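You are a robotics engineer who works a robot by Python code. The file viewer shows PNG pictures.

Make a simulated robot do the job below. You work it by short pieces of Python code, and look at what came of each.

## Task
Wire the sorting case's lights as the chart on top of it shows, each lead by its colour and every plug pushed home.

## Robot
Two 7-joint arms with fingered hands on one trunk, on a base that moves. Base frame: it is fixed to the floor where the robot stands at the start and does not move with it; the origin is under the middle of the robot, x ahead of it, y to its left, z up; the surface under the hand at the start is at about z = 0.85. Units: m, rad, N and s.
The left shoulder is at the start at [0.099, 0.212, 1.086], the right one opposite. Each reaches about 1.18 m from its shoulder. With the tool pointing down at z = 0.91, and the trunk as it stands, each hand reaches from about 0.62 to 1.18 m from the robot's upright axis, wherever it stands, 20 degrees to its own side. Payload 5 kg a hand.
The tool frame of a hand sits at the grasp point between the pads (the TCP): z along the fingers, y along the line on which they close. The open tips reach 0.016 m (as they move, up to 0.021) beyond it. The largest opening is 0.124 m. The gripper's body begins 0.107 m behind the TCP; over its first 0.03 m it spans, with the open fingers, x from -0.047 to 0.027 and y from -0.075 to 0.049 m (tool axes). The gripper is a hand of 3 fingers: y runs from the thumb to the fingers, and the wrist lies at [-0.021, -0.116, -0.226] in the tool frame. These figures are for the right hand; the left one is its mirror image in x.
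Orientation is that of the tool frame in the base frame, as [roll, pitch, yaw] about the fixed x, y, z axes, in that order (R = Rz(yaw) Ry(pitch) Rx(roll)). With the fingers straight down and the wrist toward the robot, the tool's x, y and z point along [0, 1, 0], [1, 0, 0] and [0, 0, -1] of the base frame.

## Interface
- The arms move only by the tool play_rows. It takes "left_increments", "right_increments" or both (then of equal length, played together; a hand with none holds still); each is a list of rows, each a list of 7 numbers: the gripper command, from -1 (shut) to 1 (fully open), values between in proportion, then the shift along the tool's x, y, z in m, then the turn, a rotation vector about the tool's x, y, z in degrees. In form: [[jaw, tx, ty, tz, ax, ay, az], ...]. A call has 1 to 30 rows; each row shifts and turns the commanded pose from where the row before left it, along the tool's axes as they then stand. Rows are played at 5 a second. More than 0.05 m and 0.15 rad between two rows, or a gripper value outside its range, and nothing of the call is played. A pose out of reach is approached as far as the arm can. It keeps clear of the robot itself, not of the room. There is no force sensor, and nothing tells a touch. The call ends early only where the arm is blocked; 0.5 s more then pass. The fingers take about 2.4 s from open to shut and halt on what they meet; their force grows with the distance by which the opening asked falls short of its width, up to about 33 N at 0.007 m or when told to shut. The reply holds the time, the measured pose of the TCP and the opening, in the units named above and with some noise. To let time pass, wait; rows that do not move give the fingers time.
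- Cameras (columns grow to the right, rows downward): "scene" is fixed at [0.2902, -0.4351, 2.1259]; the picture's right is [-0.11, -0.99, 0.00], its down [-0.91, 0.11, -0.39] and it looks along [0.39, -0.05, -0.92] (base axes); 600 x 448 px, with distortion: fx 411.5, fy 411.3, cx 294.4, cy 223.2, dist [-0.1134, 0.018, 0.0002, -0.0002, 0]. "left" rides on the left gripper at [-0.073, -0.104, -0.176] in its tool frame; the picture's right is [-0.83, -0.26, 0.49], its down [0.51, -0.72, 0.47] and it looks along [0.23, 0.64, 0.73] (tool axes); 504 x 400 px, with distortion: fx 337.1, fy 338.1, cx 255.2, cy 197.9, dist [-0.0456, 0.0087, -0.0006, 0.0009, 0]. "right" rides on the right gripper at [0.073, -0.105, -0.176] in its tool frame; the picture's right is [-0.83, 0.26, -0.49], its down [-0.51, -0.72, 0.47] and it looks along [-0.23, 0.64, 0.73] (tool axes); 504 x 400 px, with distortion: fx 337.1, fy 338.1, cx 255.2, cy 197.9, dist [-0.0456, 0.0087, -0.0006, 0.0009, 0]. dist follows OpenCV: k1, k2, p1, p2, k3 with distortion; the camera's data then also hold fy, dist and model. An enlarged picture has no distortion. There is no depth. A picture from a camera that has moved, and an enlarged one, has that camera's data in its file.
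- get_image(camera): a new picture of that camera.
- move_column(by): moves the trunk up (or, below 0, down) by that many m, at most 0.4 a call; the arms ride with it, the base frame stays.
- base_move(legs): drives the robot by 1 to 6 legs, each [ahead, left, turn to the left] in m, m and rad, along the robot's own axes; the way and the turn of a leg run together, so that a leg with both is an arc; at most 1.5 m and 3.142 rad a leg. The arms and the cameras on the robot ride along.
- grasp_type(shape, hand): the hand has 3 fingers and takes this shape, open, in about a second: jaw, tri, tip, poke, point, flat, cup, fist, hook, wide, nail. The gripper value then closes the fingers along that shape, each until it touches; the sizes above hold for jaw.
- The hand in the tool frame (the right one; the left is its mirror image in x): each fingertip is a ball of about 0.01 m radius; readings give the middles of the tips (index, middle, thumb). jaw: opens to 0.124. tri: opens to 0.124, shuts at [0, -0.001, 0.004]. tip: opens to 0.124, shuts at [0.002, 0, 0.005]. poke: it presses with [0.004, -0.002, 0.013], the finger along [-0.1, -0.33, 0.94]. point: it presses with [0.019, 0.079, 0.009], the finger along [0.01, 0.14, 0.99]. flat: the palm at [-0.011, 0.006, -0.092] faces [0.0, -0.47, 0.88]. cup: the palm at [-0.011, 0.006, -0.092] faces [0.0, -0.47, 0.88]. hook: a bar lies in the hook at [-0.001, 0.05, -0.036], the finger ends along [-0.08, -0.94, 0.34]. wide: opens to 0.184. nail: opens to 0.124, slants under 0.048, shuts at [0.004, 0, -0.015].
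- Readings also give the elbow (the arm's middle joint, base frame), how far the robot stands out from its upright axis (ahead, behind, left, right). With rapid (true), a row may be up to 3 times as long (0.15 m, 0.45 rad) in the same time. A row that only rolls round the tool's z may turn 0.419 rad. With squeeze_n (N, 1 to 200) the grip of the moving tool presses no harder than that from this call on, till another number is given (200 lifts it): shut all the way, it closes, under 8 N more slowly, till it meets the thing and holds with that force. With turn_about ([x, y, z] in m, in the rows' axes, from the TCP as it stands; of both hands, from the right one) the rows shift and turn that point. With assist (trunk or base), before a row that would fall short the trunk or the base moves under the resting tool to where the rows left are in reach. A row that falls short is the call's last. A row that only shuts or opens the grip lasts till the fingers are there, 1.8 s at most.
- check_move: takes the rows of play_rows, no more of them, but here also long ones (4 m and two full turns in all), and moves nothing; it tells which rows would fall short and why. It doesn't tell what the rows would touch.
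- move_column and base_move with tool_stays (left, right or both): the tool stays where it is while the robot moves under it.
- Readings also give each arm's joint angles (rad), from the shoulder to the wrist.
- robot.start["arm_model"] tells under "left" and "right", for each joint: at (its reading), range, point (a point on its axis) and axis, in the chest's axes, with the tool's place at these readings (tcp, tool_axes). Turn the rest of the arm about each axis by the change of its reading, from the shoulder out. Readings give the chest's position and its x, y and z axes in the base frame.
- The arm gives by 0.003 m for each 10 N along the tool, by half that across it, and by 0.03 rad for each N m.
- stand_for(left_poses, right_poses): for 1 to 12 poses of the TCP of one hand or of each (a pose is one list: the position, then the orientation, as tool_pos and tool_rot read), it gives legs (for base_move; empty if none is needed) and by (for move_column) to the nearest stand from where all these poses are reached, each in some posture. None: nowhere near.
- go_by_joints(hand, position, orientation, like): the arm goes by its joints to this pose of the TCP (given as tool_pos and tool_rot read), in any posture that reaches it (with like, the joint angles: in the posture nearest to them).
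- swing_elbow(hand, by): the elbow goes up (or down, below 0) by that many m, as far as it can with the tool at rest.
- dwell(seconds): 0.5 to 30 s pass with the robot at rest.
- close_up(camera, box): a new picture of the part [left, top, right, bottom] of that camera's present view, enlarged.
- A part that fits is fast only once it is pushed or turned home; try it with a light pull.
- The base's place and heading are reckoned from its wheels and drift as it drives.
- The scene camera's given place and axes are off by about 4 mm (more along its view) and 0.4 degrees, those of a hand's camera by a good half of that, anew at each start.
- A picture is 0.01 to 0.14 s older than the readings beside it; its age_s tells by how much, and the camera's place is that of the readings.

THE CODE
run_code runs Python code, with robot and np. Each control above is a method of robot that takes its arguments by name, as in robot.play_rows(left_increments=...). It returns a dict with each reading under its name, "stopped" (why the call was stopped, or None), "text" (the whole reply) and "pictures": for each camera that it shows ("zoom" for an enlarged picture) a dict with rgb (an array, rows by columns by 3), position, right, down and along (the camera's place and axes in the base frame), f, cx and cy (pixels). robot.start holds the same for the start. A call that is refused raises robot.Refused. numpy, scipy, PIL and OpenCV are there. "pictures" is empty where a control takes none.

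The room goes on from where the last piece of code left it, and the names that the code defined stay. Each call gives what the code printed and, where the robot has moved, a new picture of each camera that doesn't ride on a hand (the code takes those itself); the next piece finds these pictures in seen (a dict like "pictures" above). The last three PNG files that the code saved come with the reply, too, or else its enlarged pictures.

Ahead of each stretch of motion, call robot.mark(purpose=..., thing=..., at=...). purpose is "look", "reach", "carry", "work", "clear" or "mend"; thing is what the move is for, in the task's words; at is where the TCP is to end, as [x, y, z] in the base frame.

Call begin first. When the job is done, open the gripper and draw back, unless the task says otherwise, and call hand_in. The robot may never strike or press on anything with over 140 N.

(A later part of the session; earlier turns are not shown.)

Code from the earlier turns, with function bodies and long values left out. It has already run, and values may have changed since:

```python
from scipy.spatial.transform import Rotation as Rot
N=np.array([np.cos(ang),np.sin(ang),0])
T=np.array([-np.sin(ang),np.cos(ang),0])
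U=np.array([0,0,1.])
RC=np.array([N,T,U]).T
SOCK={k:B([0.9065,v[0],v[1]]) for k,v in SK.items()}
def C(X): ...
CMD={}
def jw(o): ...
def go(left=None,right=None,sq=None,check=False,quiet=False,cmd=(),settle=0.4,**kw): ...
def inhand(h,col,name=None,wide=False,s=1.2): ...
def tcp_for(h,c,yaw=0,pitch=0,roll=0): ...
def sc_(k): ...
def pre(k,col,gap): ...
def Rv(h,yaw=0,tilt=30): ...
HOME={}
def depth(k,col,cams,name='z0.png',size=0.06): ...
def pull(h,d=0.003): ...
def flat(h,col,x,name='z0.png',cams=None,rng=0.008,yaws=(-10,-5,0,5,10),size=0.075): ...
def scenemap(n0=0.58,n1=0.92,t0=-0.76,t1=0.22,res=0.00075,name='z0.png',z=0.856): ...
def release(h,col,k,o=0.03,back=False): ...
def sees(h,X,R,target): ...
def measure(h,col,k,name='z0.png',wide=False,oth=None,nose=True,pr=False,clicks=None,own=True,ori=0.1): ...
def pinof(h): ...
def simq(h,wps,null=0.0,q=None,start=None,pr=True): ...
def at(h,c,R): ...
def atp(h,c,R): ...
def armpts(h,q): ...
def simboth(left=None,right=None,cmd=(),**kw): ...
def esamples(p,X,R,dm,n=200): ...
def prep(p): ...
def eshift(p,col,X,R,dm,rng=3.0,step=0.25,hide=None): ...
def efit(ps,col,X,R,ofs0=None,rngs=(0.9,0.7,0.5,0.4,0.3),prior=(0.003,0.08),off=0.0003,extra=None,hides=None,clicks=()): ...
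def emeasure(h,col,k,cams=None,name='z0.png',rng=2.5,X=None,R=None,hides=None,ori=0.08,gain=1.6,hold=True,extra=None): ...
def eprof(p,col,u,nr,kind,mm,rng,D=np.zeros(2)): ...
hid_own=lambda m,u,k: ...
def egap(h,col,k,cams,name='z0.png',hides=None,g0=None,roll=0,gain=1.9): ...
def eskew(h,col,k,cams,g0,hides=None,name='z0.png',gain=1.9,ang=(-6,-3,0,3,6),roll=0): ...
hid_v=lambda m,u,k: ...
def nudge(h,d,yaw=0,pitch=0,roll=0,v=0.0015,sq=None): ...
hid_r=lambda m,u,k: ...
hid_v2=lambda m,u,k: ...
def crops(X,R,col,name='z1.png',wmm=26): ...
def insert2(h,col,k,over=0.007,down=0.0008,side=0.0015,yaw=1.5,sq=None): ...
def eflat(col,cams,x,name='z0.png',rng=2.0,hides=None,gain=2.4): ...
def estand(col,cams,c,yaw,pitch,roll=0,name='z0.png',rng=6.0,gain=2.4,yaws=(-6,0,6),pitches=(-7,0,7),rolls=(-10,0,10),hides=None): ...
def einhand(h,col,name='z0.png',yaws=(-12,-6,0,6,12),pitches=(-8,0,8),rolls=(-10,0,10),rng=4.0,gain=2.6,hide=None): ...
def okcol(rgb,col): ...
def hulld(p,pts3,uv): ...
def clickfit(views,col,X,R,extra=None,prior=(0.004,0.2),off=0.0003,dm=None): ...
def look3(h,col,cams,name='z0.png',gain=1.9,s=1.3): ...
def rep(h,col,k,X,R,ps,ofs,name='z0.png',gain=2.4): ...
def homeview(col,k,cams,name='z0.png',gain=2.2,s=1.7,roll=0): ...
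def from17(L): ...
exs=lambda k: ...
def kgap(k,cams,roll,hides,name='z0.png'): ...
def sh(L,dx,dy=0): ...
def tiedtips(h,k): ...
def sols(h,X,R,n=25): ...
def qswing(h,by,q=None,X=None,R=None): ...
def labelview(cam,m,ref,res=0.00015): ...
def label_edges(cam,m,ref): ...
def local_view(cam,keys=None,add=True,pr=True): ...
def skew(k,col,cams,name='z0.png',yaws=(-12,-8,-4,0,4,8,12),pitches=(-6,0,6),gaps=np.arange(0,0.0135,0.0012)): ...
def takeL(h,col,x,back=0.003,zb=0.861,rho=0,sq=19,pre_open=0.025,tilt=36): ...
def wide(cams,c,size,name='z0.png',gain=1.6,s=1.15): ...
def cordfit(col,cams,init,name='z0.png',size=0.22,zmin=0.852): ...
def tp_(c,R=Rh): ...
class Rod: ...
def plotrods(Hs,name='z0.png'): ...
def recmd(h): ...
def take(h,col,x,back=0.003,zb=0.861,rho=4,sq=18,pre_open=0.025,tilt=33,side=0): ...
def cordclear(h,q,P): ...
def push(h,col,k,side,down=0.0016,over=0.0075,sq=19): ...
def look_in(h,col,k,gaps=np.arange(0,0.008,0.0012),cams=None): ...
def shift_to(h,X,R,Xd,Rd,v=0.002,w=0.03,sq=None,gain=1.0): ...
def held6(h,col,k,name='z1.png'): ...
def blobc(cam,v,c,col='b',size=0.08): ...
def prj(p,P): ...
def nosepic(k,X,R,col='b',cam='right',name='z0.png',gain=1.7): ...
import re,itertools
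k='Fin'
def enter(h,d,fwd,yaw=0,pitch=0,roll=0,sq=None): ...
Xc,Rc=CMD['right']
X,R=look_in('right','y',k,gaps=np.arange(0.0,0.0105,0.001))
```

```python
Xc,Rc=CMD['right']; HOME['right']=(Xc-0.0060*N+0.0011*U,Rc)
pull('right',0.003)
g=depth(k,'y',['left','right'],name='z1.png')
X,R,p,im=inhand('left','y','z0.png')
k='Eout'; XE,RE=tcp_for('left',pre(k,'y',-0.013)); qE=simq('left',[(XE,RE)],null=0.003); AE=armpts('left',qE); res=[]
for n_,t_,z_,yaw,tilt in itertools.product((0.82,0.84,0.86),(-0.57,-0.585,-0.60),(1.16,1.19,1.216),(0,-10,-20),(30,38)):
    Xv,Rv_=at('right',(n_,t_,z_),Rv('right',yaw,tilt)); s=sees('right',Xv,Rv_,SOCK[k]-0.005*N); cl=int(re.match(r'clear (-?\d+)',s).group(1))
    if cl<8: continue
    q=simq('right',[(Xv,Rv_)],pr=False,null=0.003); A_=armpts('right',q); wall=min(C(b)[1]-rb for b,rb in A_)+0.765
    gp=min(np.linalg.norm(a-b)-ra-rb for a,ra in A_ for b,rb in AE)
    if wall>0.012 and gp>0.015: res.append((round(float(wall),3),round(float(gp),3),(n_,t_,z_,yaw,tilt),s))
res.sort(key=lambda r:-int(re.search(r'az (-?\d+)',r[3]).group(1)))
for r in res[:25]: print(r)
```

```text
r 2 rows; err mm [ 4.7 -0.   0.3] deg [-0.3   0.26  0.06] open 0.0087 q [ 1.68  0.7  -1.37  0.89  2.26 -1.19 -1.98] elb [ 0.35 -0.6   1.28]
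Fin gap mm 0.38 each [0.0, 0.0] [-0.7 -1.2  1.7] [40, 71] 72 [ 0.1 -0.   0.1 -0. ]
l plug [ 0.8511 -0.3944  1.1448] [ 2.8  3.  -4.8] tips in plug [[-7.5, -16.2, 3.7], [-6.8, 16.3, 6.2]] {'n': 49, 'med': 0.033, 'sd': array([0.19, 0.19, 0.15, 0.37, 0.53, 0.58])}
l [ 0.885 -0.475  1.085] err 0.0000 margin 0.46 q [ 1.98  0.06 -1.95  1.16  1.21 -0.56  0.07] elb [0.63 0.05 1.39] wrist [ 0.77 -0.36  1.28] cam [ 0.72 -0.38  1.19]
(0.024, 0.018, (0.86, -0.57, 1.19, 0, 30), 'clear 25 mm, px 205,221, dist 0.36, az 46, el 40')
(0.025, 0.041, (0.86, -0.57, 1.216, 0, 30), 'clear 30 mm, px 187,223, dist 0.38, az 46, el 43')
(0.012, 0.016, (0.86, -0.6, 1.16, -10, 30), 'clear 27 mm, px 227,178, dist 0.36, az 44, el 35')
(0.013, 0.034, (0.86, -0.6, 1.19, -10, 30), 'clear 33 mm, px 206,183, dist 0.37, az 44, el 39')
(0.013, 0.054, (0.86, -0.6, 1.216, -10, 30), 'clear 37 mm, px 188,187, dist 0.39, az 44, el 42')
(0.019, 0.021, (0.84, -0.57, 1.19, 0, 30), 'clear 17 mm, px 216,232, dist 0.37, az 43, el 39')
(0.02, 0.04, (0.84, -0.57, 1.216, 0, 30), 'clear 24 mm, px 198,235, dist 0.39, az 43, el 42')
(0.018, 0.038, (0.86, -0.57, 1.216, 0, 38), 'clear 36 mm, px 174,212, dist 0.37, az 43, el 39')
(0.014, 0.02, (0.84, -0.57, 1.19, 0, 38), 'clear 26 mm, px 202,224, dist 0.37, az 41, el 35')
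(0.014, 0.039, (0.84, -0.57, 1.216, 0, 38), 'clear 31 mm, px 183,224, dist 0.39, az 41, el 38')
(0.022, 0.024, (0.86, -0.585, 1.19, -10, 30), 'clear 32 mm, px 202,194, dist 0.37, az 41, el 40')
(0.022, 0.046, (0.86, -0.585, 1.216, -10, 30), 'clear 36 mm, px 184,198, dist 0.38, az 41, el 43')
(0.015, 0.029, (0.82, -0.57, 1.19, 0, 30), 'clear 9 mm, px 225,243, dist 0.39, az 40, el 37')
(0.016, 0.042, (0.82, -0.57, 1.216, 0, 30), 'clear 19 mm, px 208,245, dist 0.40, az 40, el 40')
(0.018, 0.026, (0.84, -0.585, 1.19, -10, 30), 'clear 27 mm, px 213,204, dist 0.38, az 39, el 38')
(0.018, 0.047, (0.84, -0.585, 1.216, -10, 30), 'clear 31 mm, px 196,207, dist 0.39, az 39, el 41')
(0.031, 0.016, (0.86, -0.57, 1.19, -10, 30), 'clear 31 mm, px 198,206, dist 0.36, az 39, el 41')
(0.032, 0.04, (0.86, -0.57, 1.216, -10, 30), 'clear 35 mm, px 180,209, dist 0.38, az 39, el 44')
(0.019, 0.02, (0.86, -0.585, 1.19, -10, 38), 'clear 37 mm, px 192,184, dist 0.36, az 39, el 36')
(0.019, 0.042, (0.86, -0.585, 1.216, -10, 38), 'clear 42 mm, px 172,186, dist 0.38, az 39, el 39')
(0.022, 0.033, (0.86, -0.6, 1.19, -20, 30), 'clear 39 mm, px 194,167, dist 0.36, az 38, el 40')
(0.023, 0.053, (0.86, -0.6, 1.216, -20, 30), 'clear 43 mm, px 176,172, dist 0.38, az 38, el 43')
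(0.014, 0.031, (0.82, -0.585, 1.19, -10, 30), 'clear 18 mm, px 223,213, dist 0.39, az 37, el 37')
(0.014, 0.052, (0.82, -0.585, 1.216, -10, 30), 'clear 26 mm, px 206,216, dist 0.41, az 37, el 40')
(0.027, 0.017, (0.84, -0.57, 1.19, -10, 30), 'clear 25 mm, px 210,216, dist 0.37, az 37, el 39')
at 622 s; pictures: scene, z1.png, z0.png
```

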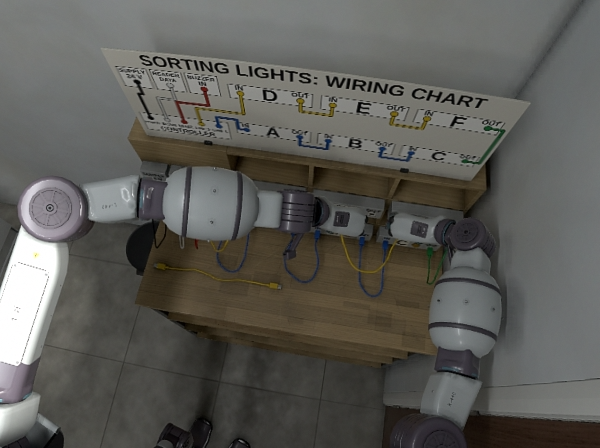

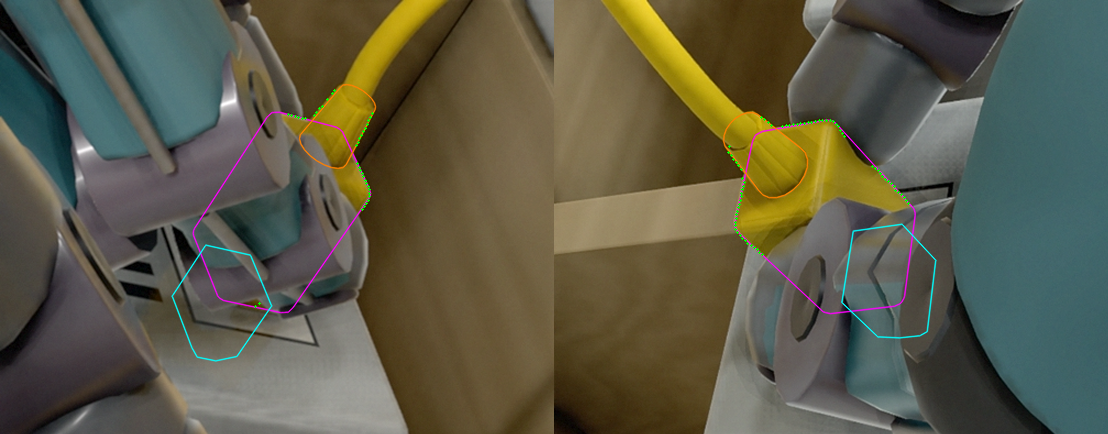

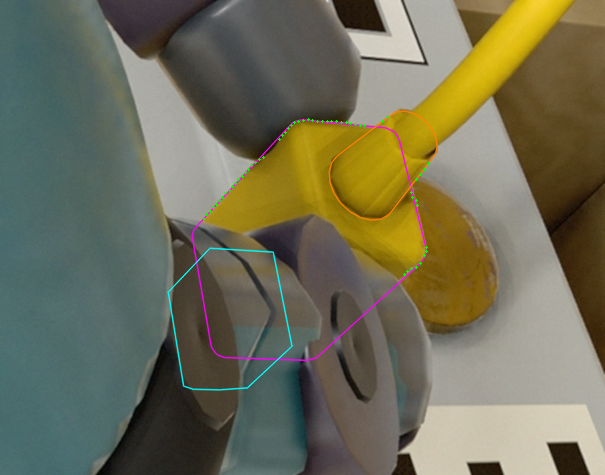

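```python
Xr,Rr=CMD['right']; Xv,Rv_=at('right',(0.85,-0.572,1.205),Rv('right',-2,30))
Rw=[(Xr+0.032*U-0.012*N,Rr,jw(0.03),0.018),(Xv+RC@[0.005,0.003,-0.025],Rv_,None,0.035),(Xv,Rv_,None,0.03)]
Xl,Rl=CMD['left']; XE,RE=tcp_for('left',pre(k,'y',0.007))
Lw=[(Xl+RC@[0.001,-0.002,-0.006],Rl,None,0.02),(XE+RC@[-0.012,0.04,0.025],RE,None,0.03),(XE,RE,None,0.018)]
q=simboth(Lw,Rw); print(sees('right',Xv,Rv_,SOCK[k]-0.005*N)); r=go(left=Lw,right=Rw,check=True)
```

```text
1: gap 0.055(9,8) wall 0.027 chord 0.179 marg 0.60 0.61 q6 -0.61 -1.20
2: gap 0.054(9,8) wall 0.027 chord 0.178 marg 0.61 0.62 q6 -0.61 -1.20
3: gap 0.051(9,8) wall 0.027 chord 0.172 marg 0.62 0.63 q6 -0.62 -1.20
4: gap 0.050(9,8) wall 0.026 chord 0.165 marg 0.63 0.64 q6 -0.62 -1.20
5: gap 0.032(9,9) wall 0.025 chord 0.152 marg 0.62 0.68 q6 -0.61 -1.23
6: gap 0.030(8,9) wall 0.024 chord 0.154 marg 0.56 0.72 q6 -0.61 -1.28
7: gap 0.028(8,9) wall 0.023 chord 0.157 marg 0.53 0.71 q6 -0.60 -1.30
8: gap 0.032(8,9) wall 0.022 chord 0.161 marg 0.50 0.70 q6 -0.60 -1.31
9: gap 0.033(8,9) wall 0.022 chord 0.160 marg 0.48 0.69 q6 -0.60 -1.31
10: gap 0.032(8,9) wall 0.022 chord 0.160 marg 0.47 0.69 q6 -0.60 -1.32
10: gap 0.032(8,9) wall 0.022 chord 0.160 marg 0.47 0.69 q6 -0.60 -1.32
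clear 26 mm, px 200,223, dist 0.38, az 43, el 41
10 rows: every row is in reach
left fingertips at the last pose, as now bent (base frame): [[0.705, -0.703, 1.08], [0.681, -0.676, 1.151], [0.714, -0.672, 1.082]]
right fingertips at the last pose, as now bent (base frame): [[0.667, -0.764, 1.204], [0.638, -0.772, 1.278], [0.662, -0.792, 1.207]]
at 622 s; pictures: scene
```

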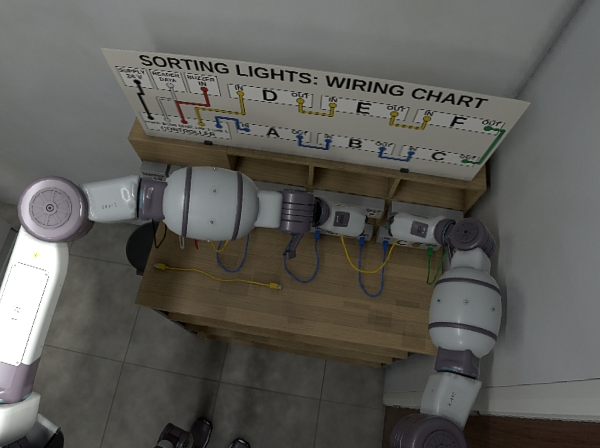

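```python
release('right','y','Fin',o=0.03)
robot.mark(purpose='carry',thing='yellow plug to E OUT',at=XE.tolist())
go(left=Lw,right=Rw,sq=15)
X,R=measure('left','y',k,wide=True)
depth('Fin','y',['right','left'],name='z1.png')
```

```text
l 9 rows; err mm [-3.3  0.9 -0.5] deg [-0.16  0.03 -0.48] open 0.0112 q [ 2.    0.06 -2.    1.22  1.17 -0.54  0.18] elb [0.62 0.05 1.41]
r 9 rows; err mm [-1.9 -2.4 -0.2] deg [ 0.1  -0.25 -0.13] open 0.0307 q [ 1.85  0.8  -1.42  1.02  2.19 -1.28 -1.83] elb [ 0.31 -0.62  1.35]
  own [ 3.1  1.1 -2.2] tip [-8.7  0.5 -0.6] 52
  two [ 2.6 -0.4 -1.2] tip [-7.7  0.3 -0.6] [76, 3] 54
  nose 1 shift mm [1. 0.] score 0.39 0.35
l Eout plug [ 4.  -1.4 -0.3] tip-sock [-7.4  0.9  0.1] tips [[-10.6, -15.1, 5.4], [-10.2, 17.0, 6.7]] [76, 52] 85 [ 0.2 -0.2  0.2 -0. ]
Fin gap mm 1.15 each [0.4, 0.8] [-1.3 -1.4  1.1] [159, 26] 137 [ 0.4  0.2 -0.1  0.2]
at 627 s; pictures: scene, z0.png, z1.png
```

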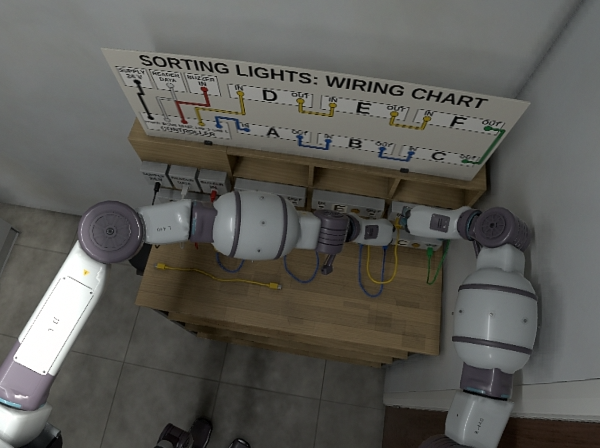

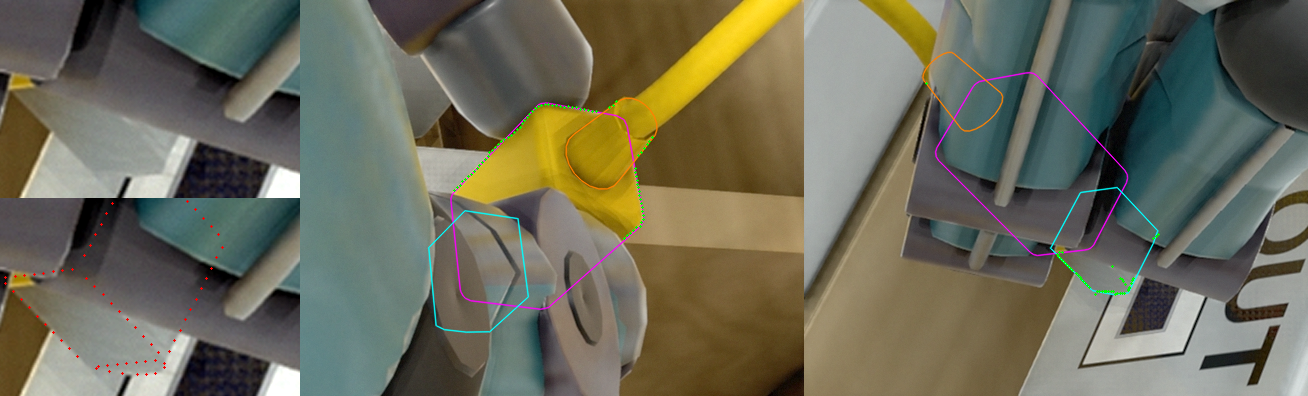

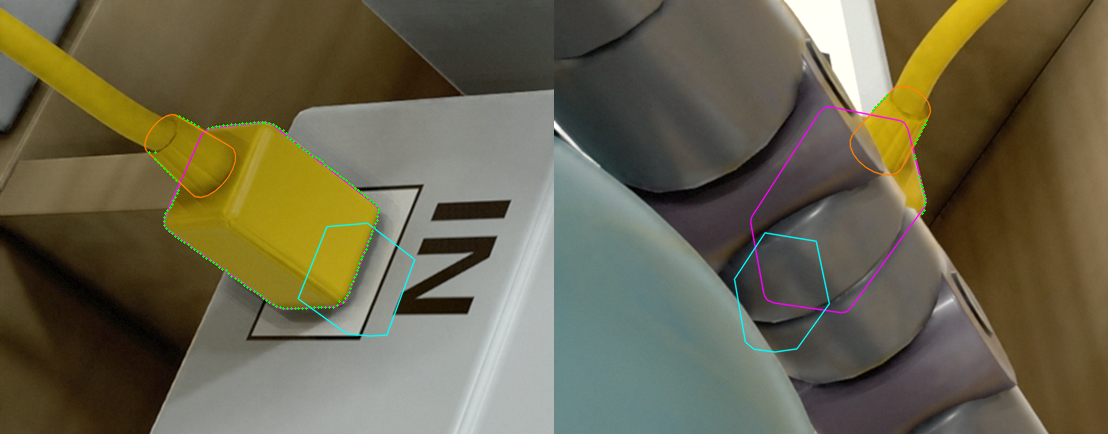

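```python
robot.mark(purpose='work',thing='yellow plug into E OUT',at=tcp_for('left',pre(k,'y',-0.013))[0].tolist())
nudge('left',[0.0058,-0.0005,0.0001],yaw=0.8,pitch=0.5,roll=-3.0,v=0.003)
X,R=measure('left','y',k,name='z1.png')
nosepic(k,X,R,col='y',cam='right')
wide(['scene'],sc_(k),0.05,'z2.png',s=1.4)
```

```text
l 2 rows; err mm [-2.5  1.1 -0.1] deg [ 0.1   0.06 -0.19] open 0.0112 q [ 1.99  0.07 -1.98  1.22  1.12 -0.52  0.23] elb [0.63 0.06 1.4 ]
  own [-0.3  1.7 -1.7] tip [-2.2  0.1 -0.7] 59
  two [-0.5 -0.3  0.2] tip [-1.4  0.8  0.1] [75, 12] 67
  nose 1 shift mm [ 0.3 -0.1] score 0.62 0.36
l Eout plug [ 1.5 -0.7  0.5] tip-sock [-1.3  1.   0.3] tips [[-10.1, -15.2, 5.4], [-9.8, 16.8, 6.6]] [76, 66] 104 [ 0.2 -0.2  0.2 -0. ]
px/mm n,t,z [[10.5, 11.2], [6.3, -14.7], [14.2, -2.1]]
at 628 s; pictures: scene, z1.png, z0.png, z2.png
```

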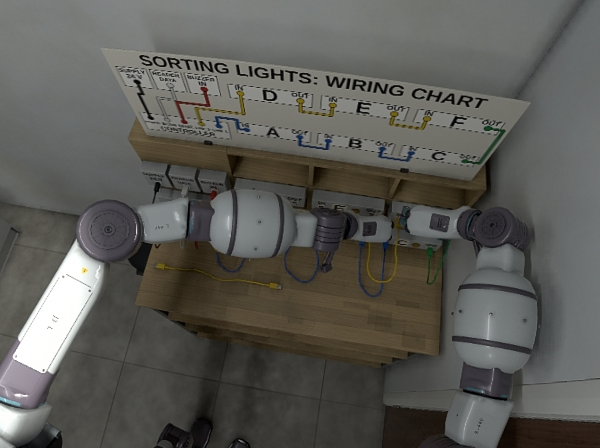

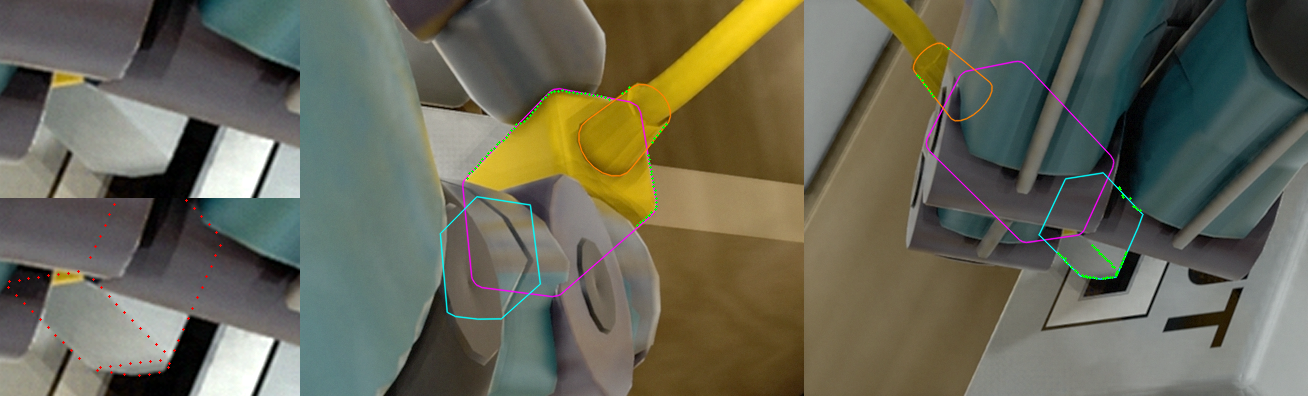

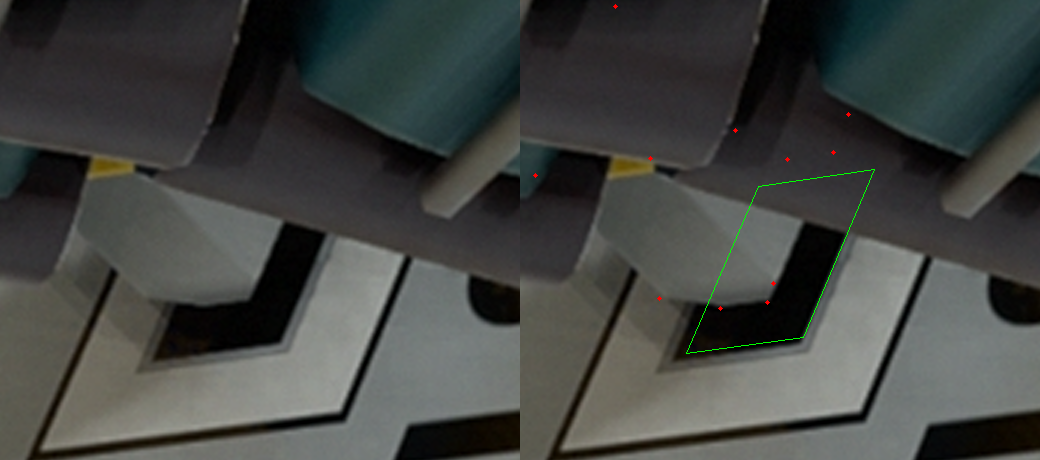

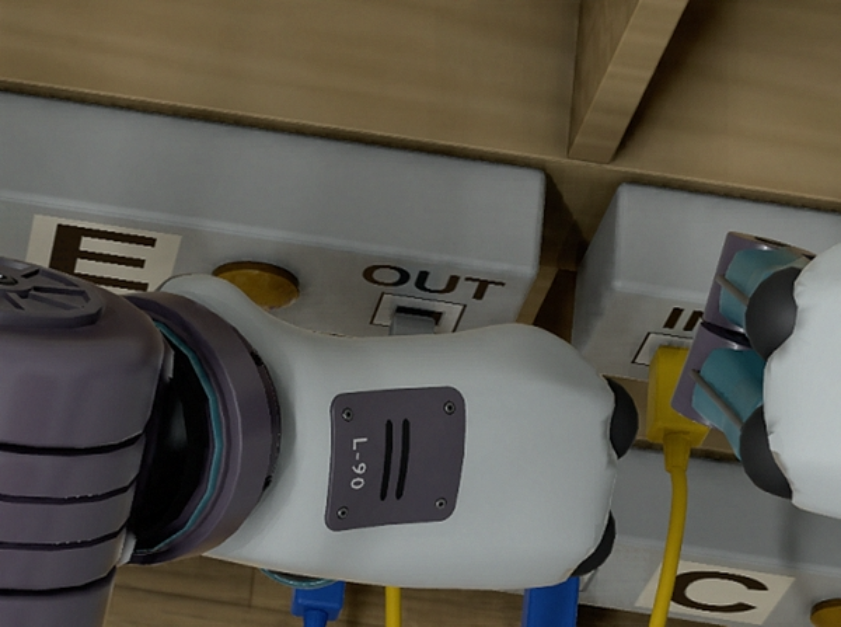

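```python
enter('left',[0.0002,-0.0010,-0.0003],0.0042,roll=-0.5)
X,R=held6('left','y',k)
nosepic(k,X,R,col='y',cam='right')
wide(['scene'],sc_(k),0.05,'z2.png',s=1.4)
```

```text
l 3 rows; err mm [-2.8  1.5  0.2] deg [ 0.13  0.12 -0.18] open 0.0113 q [ 1.98  0.08 -1.98  1.21  1.12 -0.51  0.23] elb [0.63 0.06 1.4 ]
y plug [ 0.8838 -0.4765  1.0749] [-1.4  1.7 -1.6] nose over table mm 220.0 {'n': [75, 13], 'inl': 72, 'off': array([ 0.1, -0.1,  0.2, -0.5])}
tip-sock [ 3.3 -2.2 -1.9] tips in plug [[-10.3, -14.2, 5.4], [-11.3, 17.7, 8.0]]
px/mm n,t,z [[10.5, 11.1], [6.3, -14.7], [14.2, -2.1]]
at 629 s; pictures: scene, z1.png, z0.png, z2.png
```

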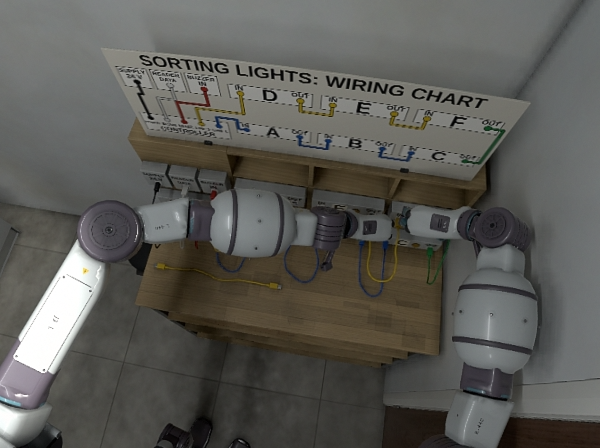

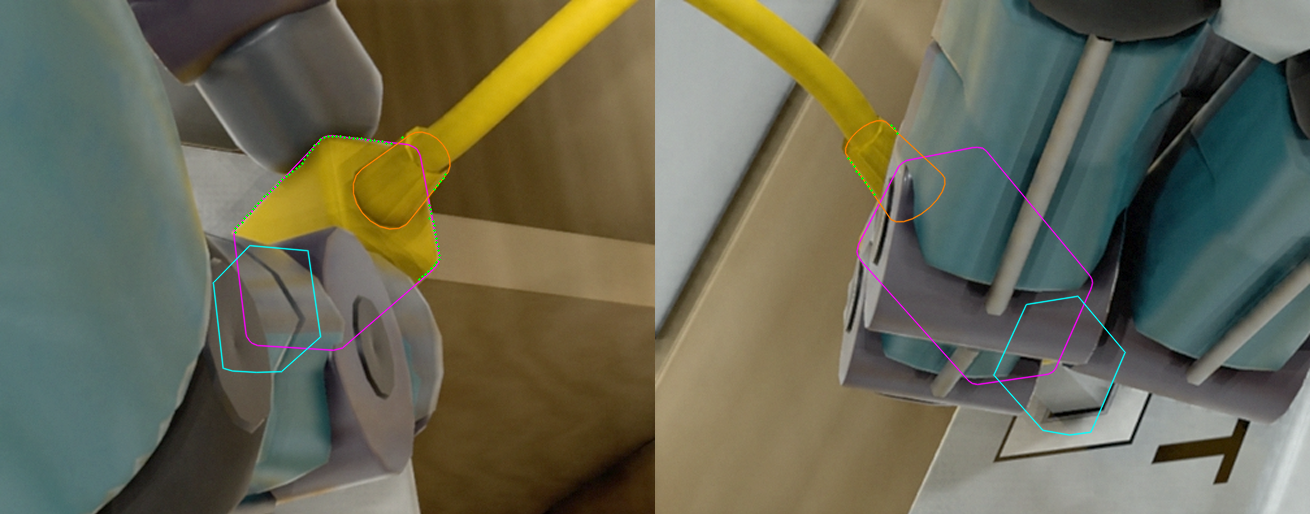

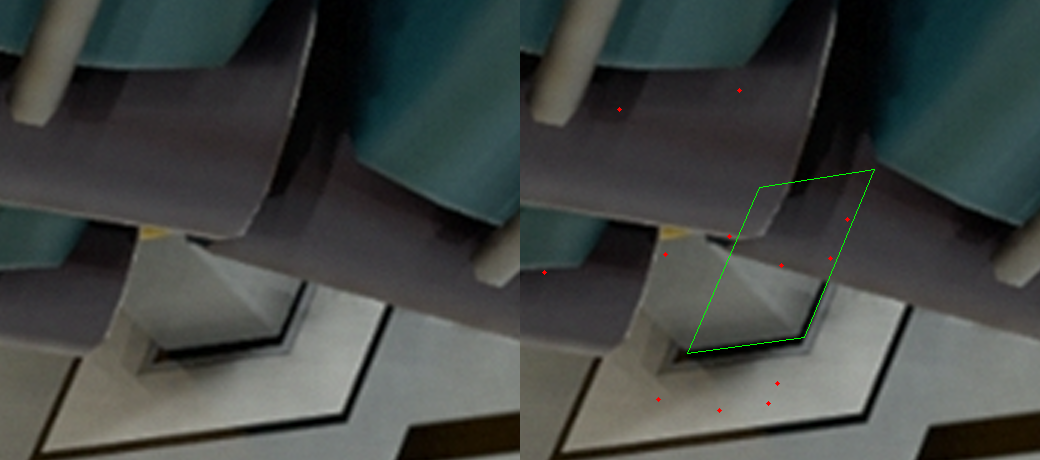

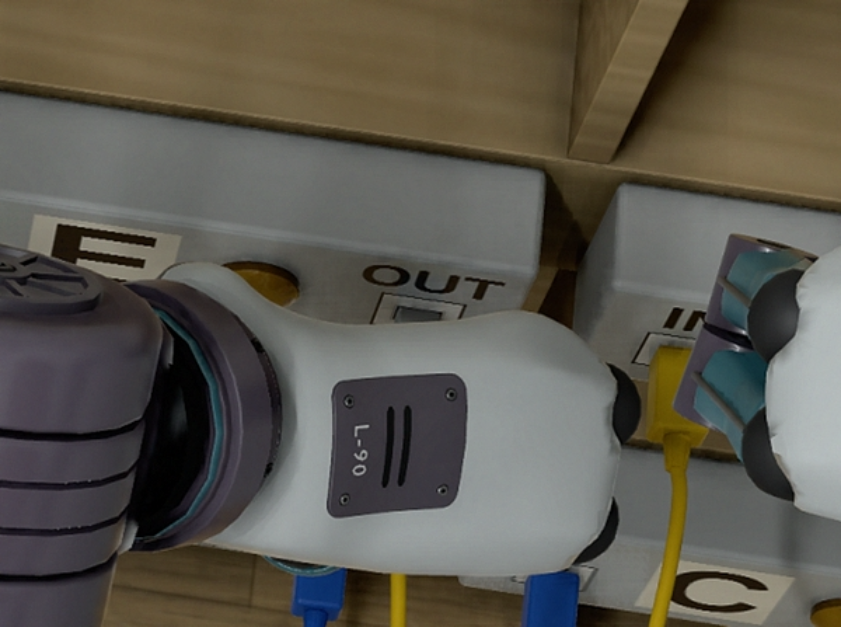

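```python
Xc,Rc=CMD['left']
go(left=[(Xc+RC@[0.005,0.0,-0.0005],Rc,None,0.003),(Xc+RC@[0.0158,0.0005,-0.002],Rc,None,0.003)],cmd=('left',),ease=False,sq=18)
X,R=look_in('left','y',k,gaps=np.arange(0.0,0.0105,0.001))
ps=homeview('y',k,['left','right'],name='z1.png')
```

```text
l 6 rows; err mm [-7.7 -0.9  2.1] deg [ 0.07  0.15 -0.42] open 0.0117 q [ 1.99  0.06 -1.99  1.18  1.18 -0.49  0.18] elb [0.63 0.05 1.4 ]
[(np.float64(0.65), np.float64(1.0), 4, 0), (np.float64(0.65), np.float64(2.0), 4, 0), (np.float64(0.64), np.float64(3.0), 4, 0), (np.float64(0.59), np.float64(2.0), 4, -3)]
Eout front-sock [-2.43 -0.37  0.07] tip-sock [10.7  0.3  0.3] [-3.  -1.   2.7] [64, 31] 70 [-0.  0. -0.  0.]
tips in plug [[-7.6, -14.9, 4.9], [-8.4, 15.8, 6.4]]
at 631 s; pictures: scene, z0.png, z1.png
```

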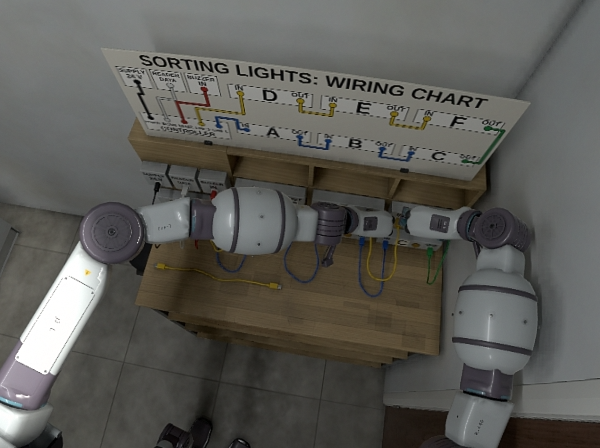

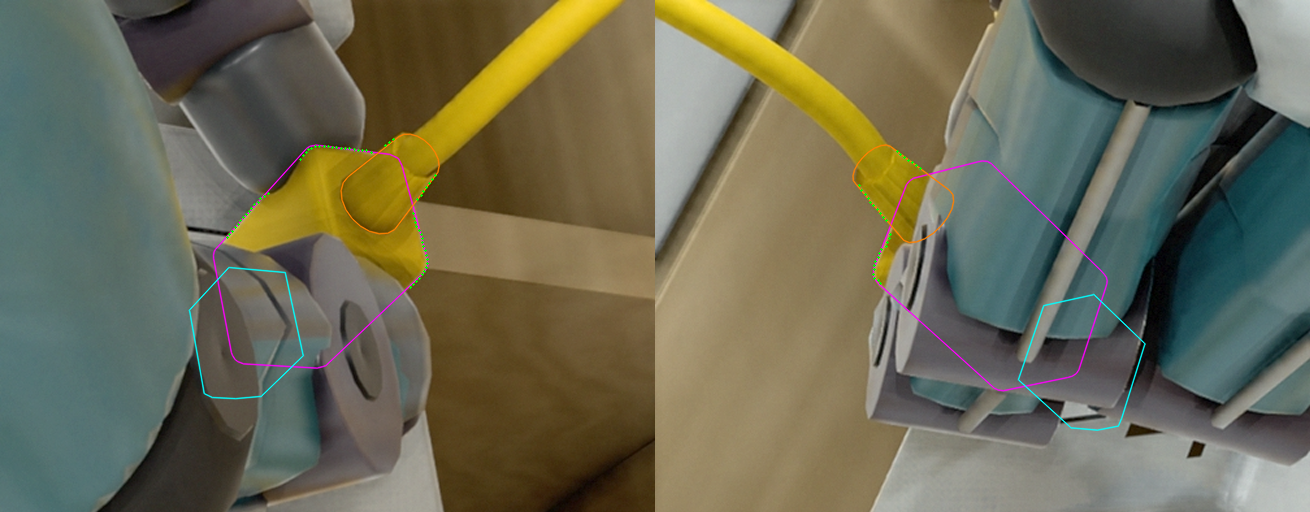

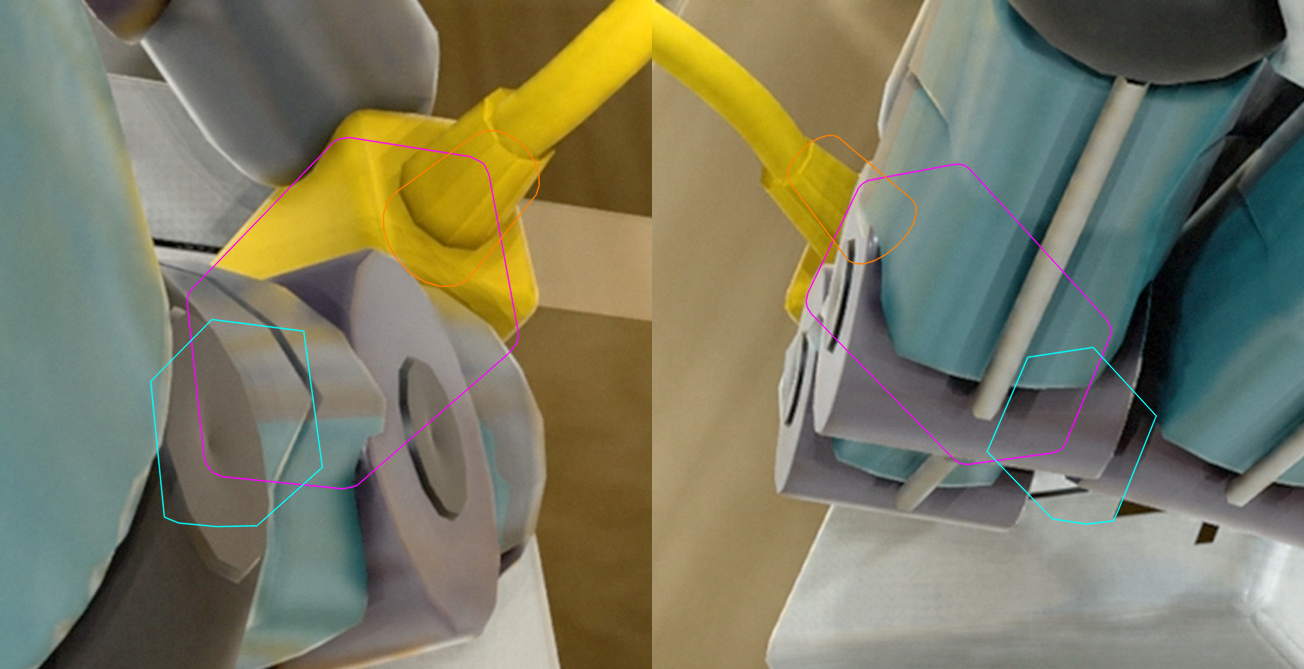

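```python
nudge('left',[0.0042,0.0017,0.0001],roll=1.5,v=0.002)
X,R=look_in('left','y',k,gaps=np.arange(0.0,0.005,0.0008))
ps=homeview('y',k,['left','right'],name='z1.png')
```

```text
l 3 rows; err mm [-10.3  -1.5   2.5] deg [-0.18  0.15 -0.81] open 0.0117 q [ 1.99  0.06 -1.99  1.16  1.23 -0.5   0.12] elb [0.63 0.05 1.4 ]
[(np.float64(0.66), np.float64(0.8), 0, 3), (np.float64(0.62), np.float64(0.0), 0, 3), (np.float64(0.61), np.float64(0.0), 0, 0), (np.float64(0.61), np.float64(0.8), 0, 0)]
Eout front-sock [-0.47 -0.18  0.11] tip-sock [12.6 -0.   0.1] [-2.2  0.   0.6] [63, 31] 75 [-0.1  0.1 -0.1 -0. ]
tips in plug [[-7.7, -14.7, 4.8], [-7.3, 15.1, 6.8]]
at 632 s; pictures: scene, z0.png, z1.png
```

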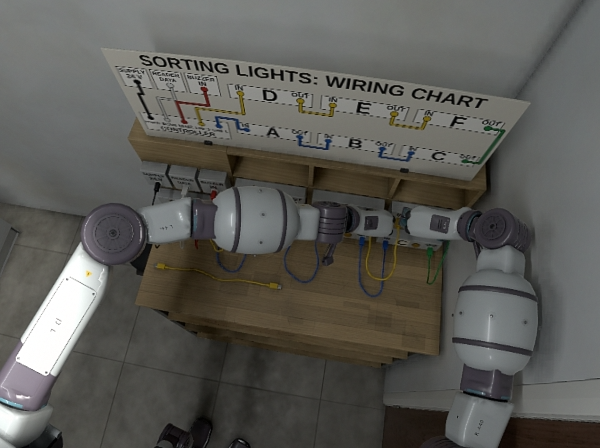

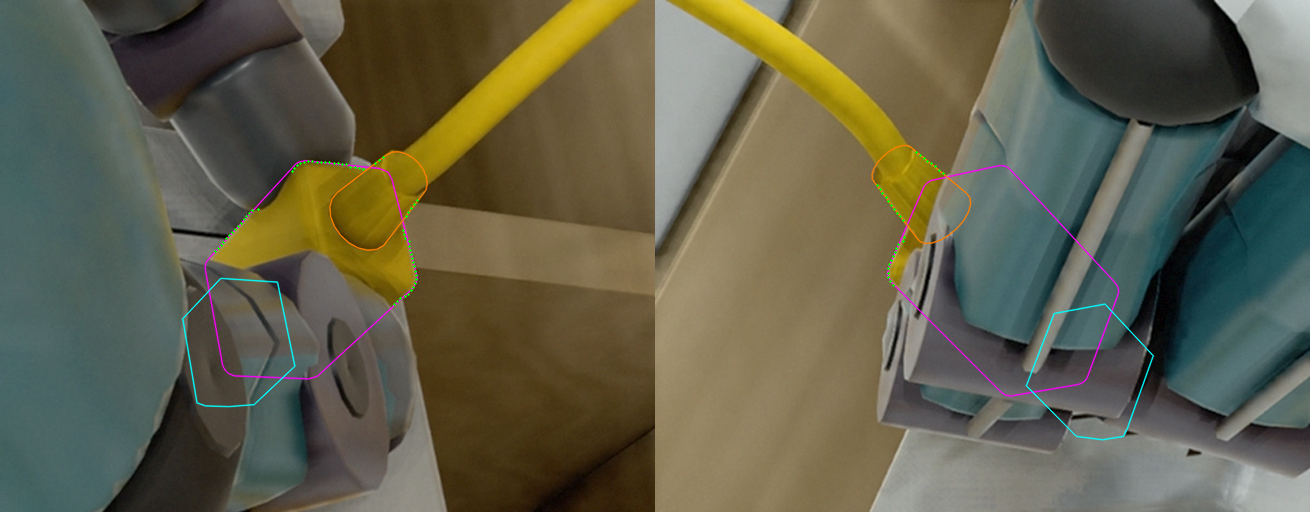

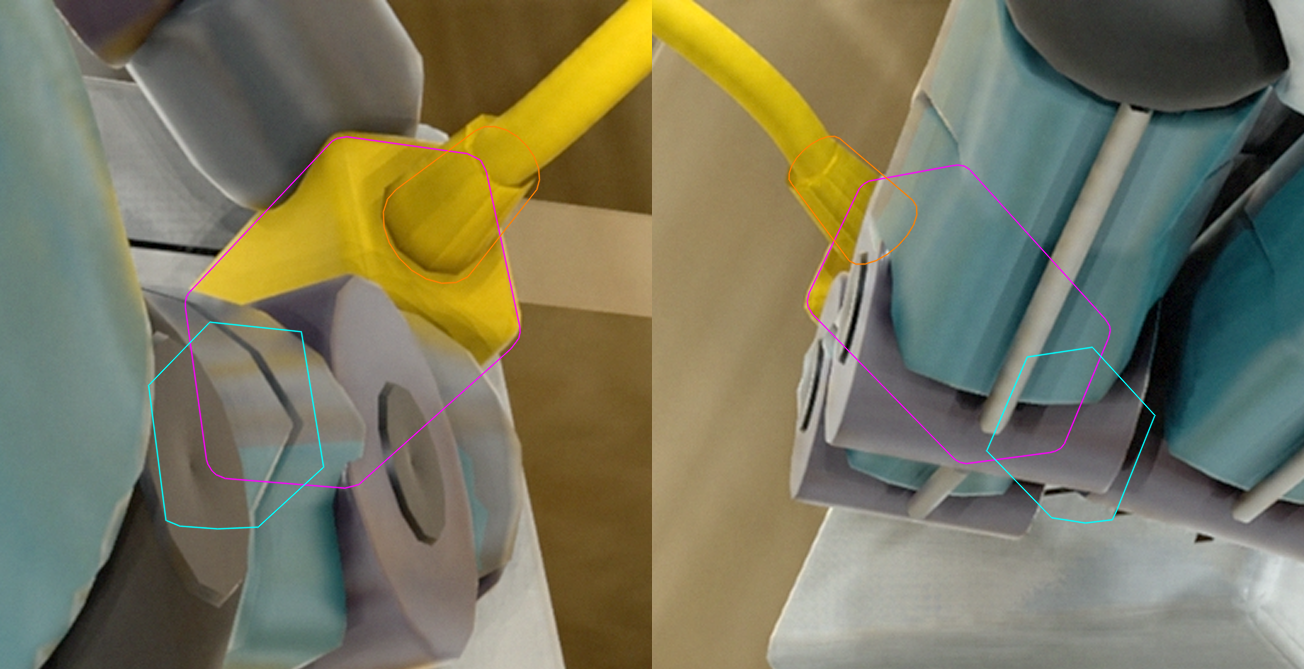

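```python
Xc,Rc=CMD['left']; HOME['left']=(Xc-0.0085*N+0.0012*U-0.001*T,Rc)
pull('left',0.003)
g=depth(k,'y',['right','left'],name='z1.png')
xL=flat('left','y',np.array([0.7147,0.1526,np.radians(90)]),cams=['scene'],name=None,yaws=(-15,-10,-5,0,5,10,15))
xR=flat('right','y',np.array([0.713,-0.220,np.radians(-90)]),cams=['scene'],name=None,yaws=(-15,-10,-5,0,5,10,15))
scenemap(name='z0.png')
```

```text
l 3 rows; err mm [-0.4  0.6 -0.4] deg [-0.28  0.01 -0.25] open 0.0113 q [ 2.    0.06 -1.99  1.18  1.19 -0.51  0.16] elb [0.63 0.05 1.4 ]
Eout gap mm 0.46 each [2.4, 0.0] [-1.  -1.2 -1. ] [15, 60] 58 [-0.2  0.1 -0.1  0.1]
flat y [0.7152 0.1517] 89.5 111 0.95
flat y [ 0.7132 -0.2203] -89.8 105 0.88
at 633 s; pictures: scene, z1.png, z0.png
```

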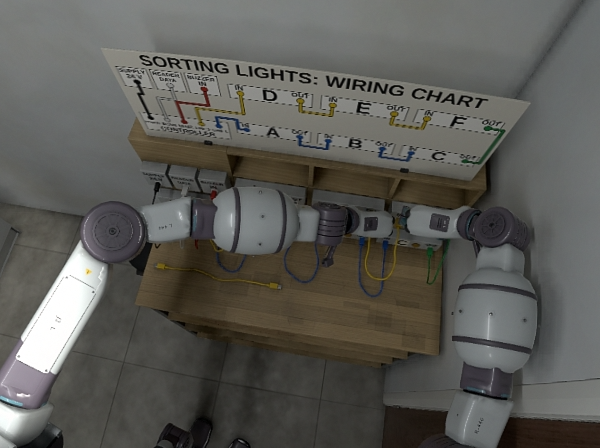

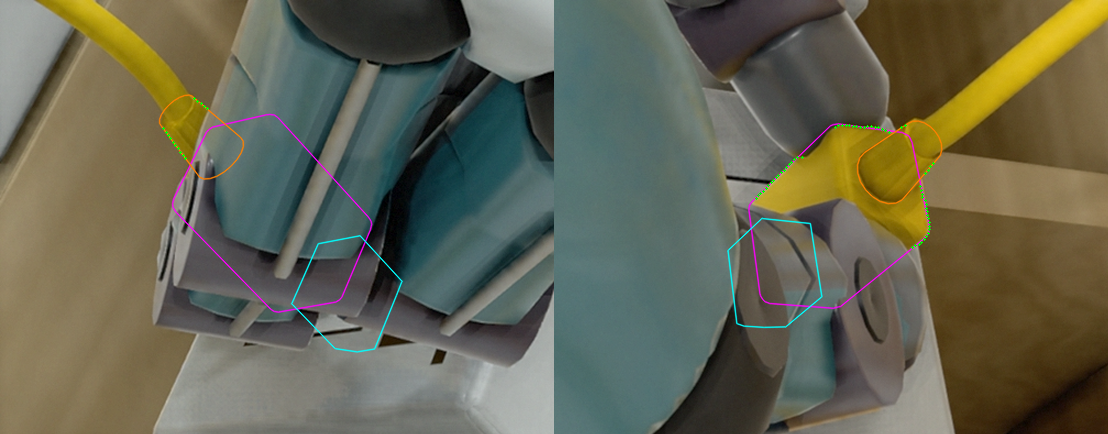

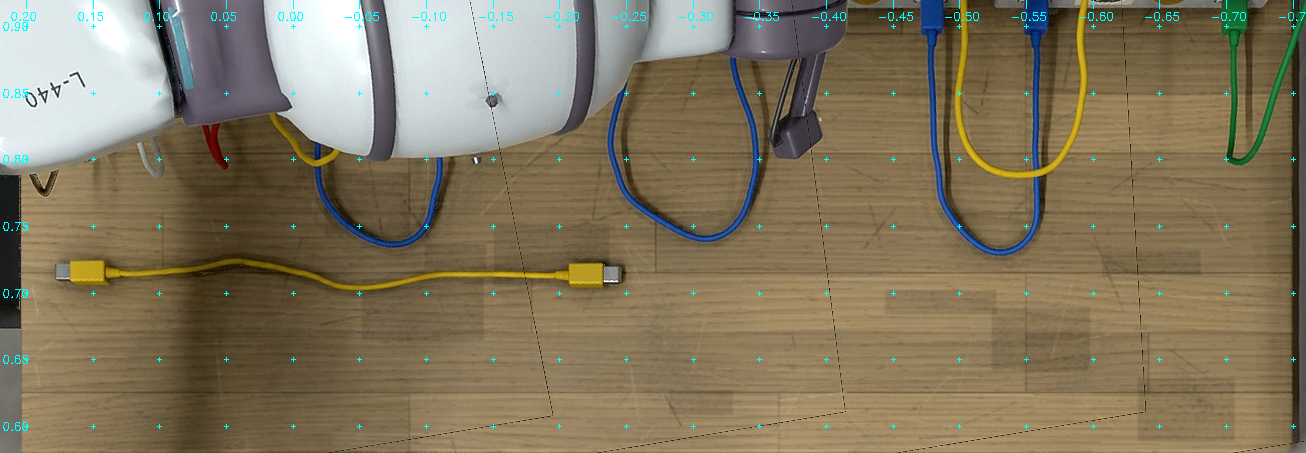

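```python
print([m for m in dir(Rod) if not m.startswith('__')])
print({k_:sc_(k_).round(3).tolist() for k_ in SOCK})
wide(['scene'],(0.80,0.08,0.95),0.25,'z0.png',s=1.5)
wide(['right'],(0.80,0.08,0.95),0.30,'z1.png',s=1.5)
```

```text
['carry', 'ends', 'floor', 'step']
{'SUP': [0.906, 0.15, 1.076], 'READ': [0.907, 0.064, 1.076], 'BZR': [0.906, -0.022, 1.076], 'Din': [0.906, -0.111, 1.076], 'Dout': [0.906, -0.255, 1.076], 'Ein': [0.906, -0.331, 1.076], 'Eout': [0.907, -0.475, 1.076], 'Fin': [0.906, -0.551, 1.076], 'Fout': [0.906, -0.695, 1.076], 'POW': [0.906, 0.162, 0.896], 'SCAN': [0.906, 0.113, 0.896], 'BUZZ': [0.906, 0.064, 0.896], 'L2': [0.907, 0.015, 0.896], 'L1': [0.907, -0.034, 0.896], 'Ain': [0.906, -0.111, 0.896], 'Aout': [0.906, -0.255, 0.896], 'Bin': [0.906, -0.331, 0.896], 'Bout': [0.906, -0.475, 0.896], 'Cin': [0.906, -0.551, 0.896], 'Cout': [0.906, -0.695, 0.896]}
at 633 s; pictures: z0.png, z1.png
```

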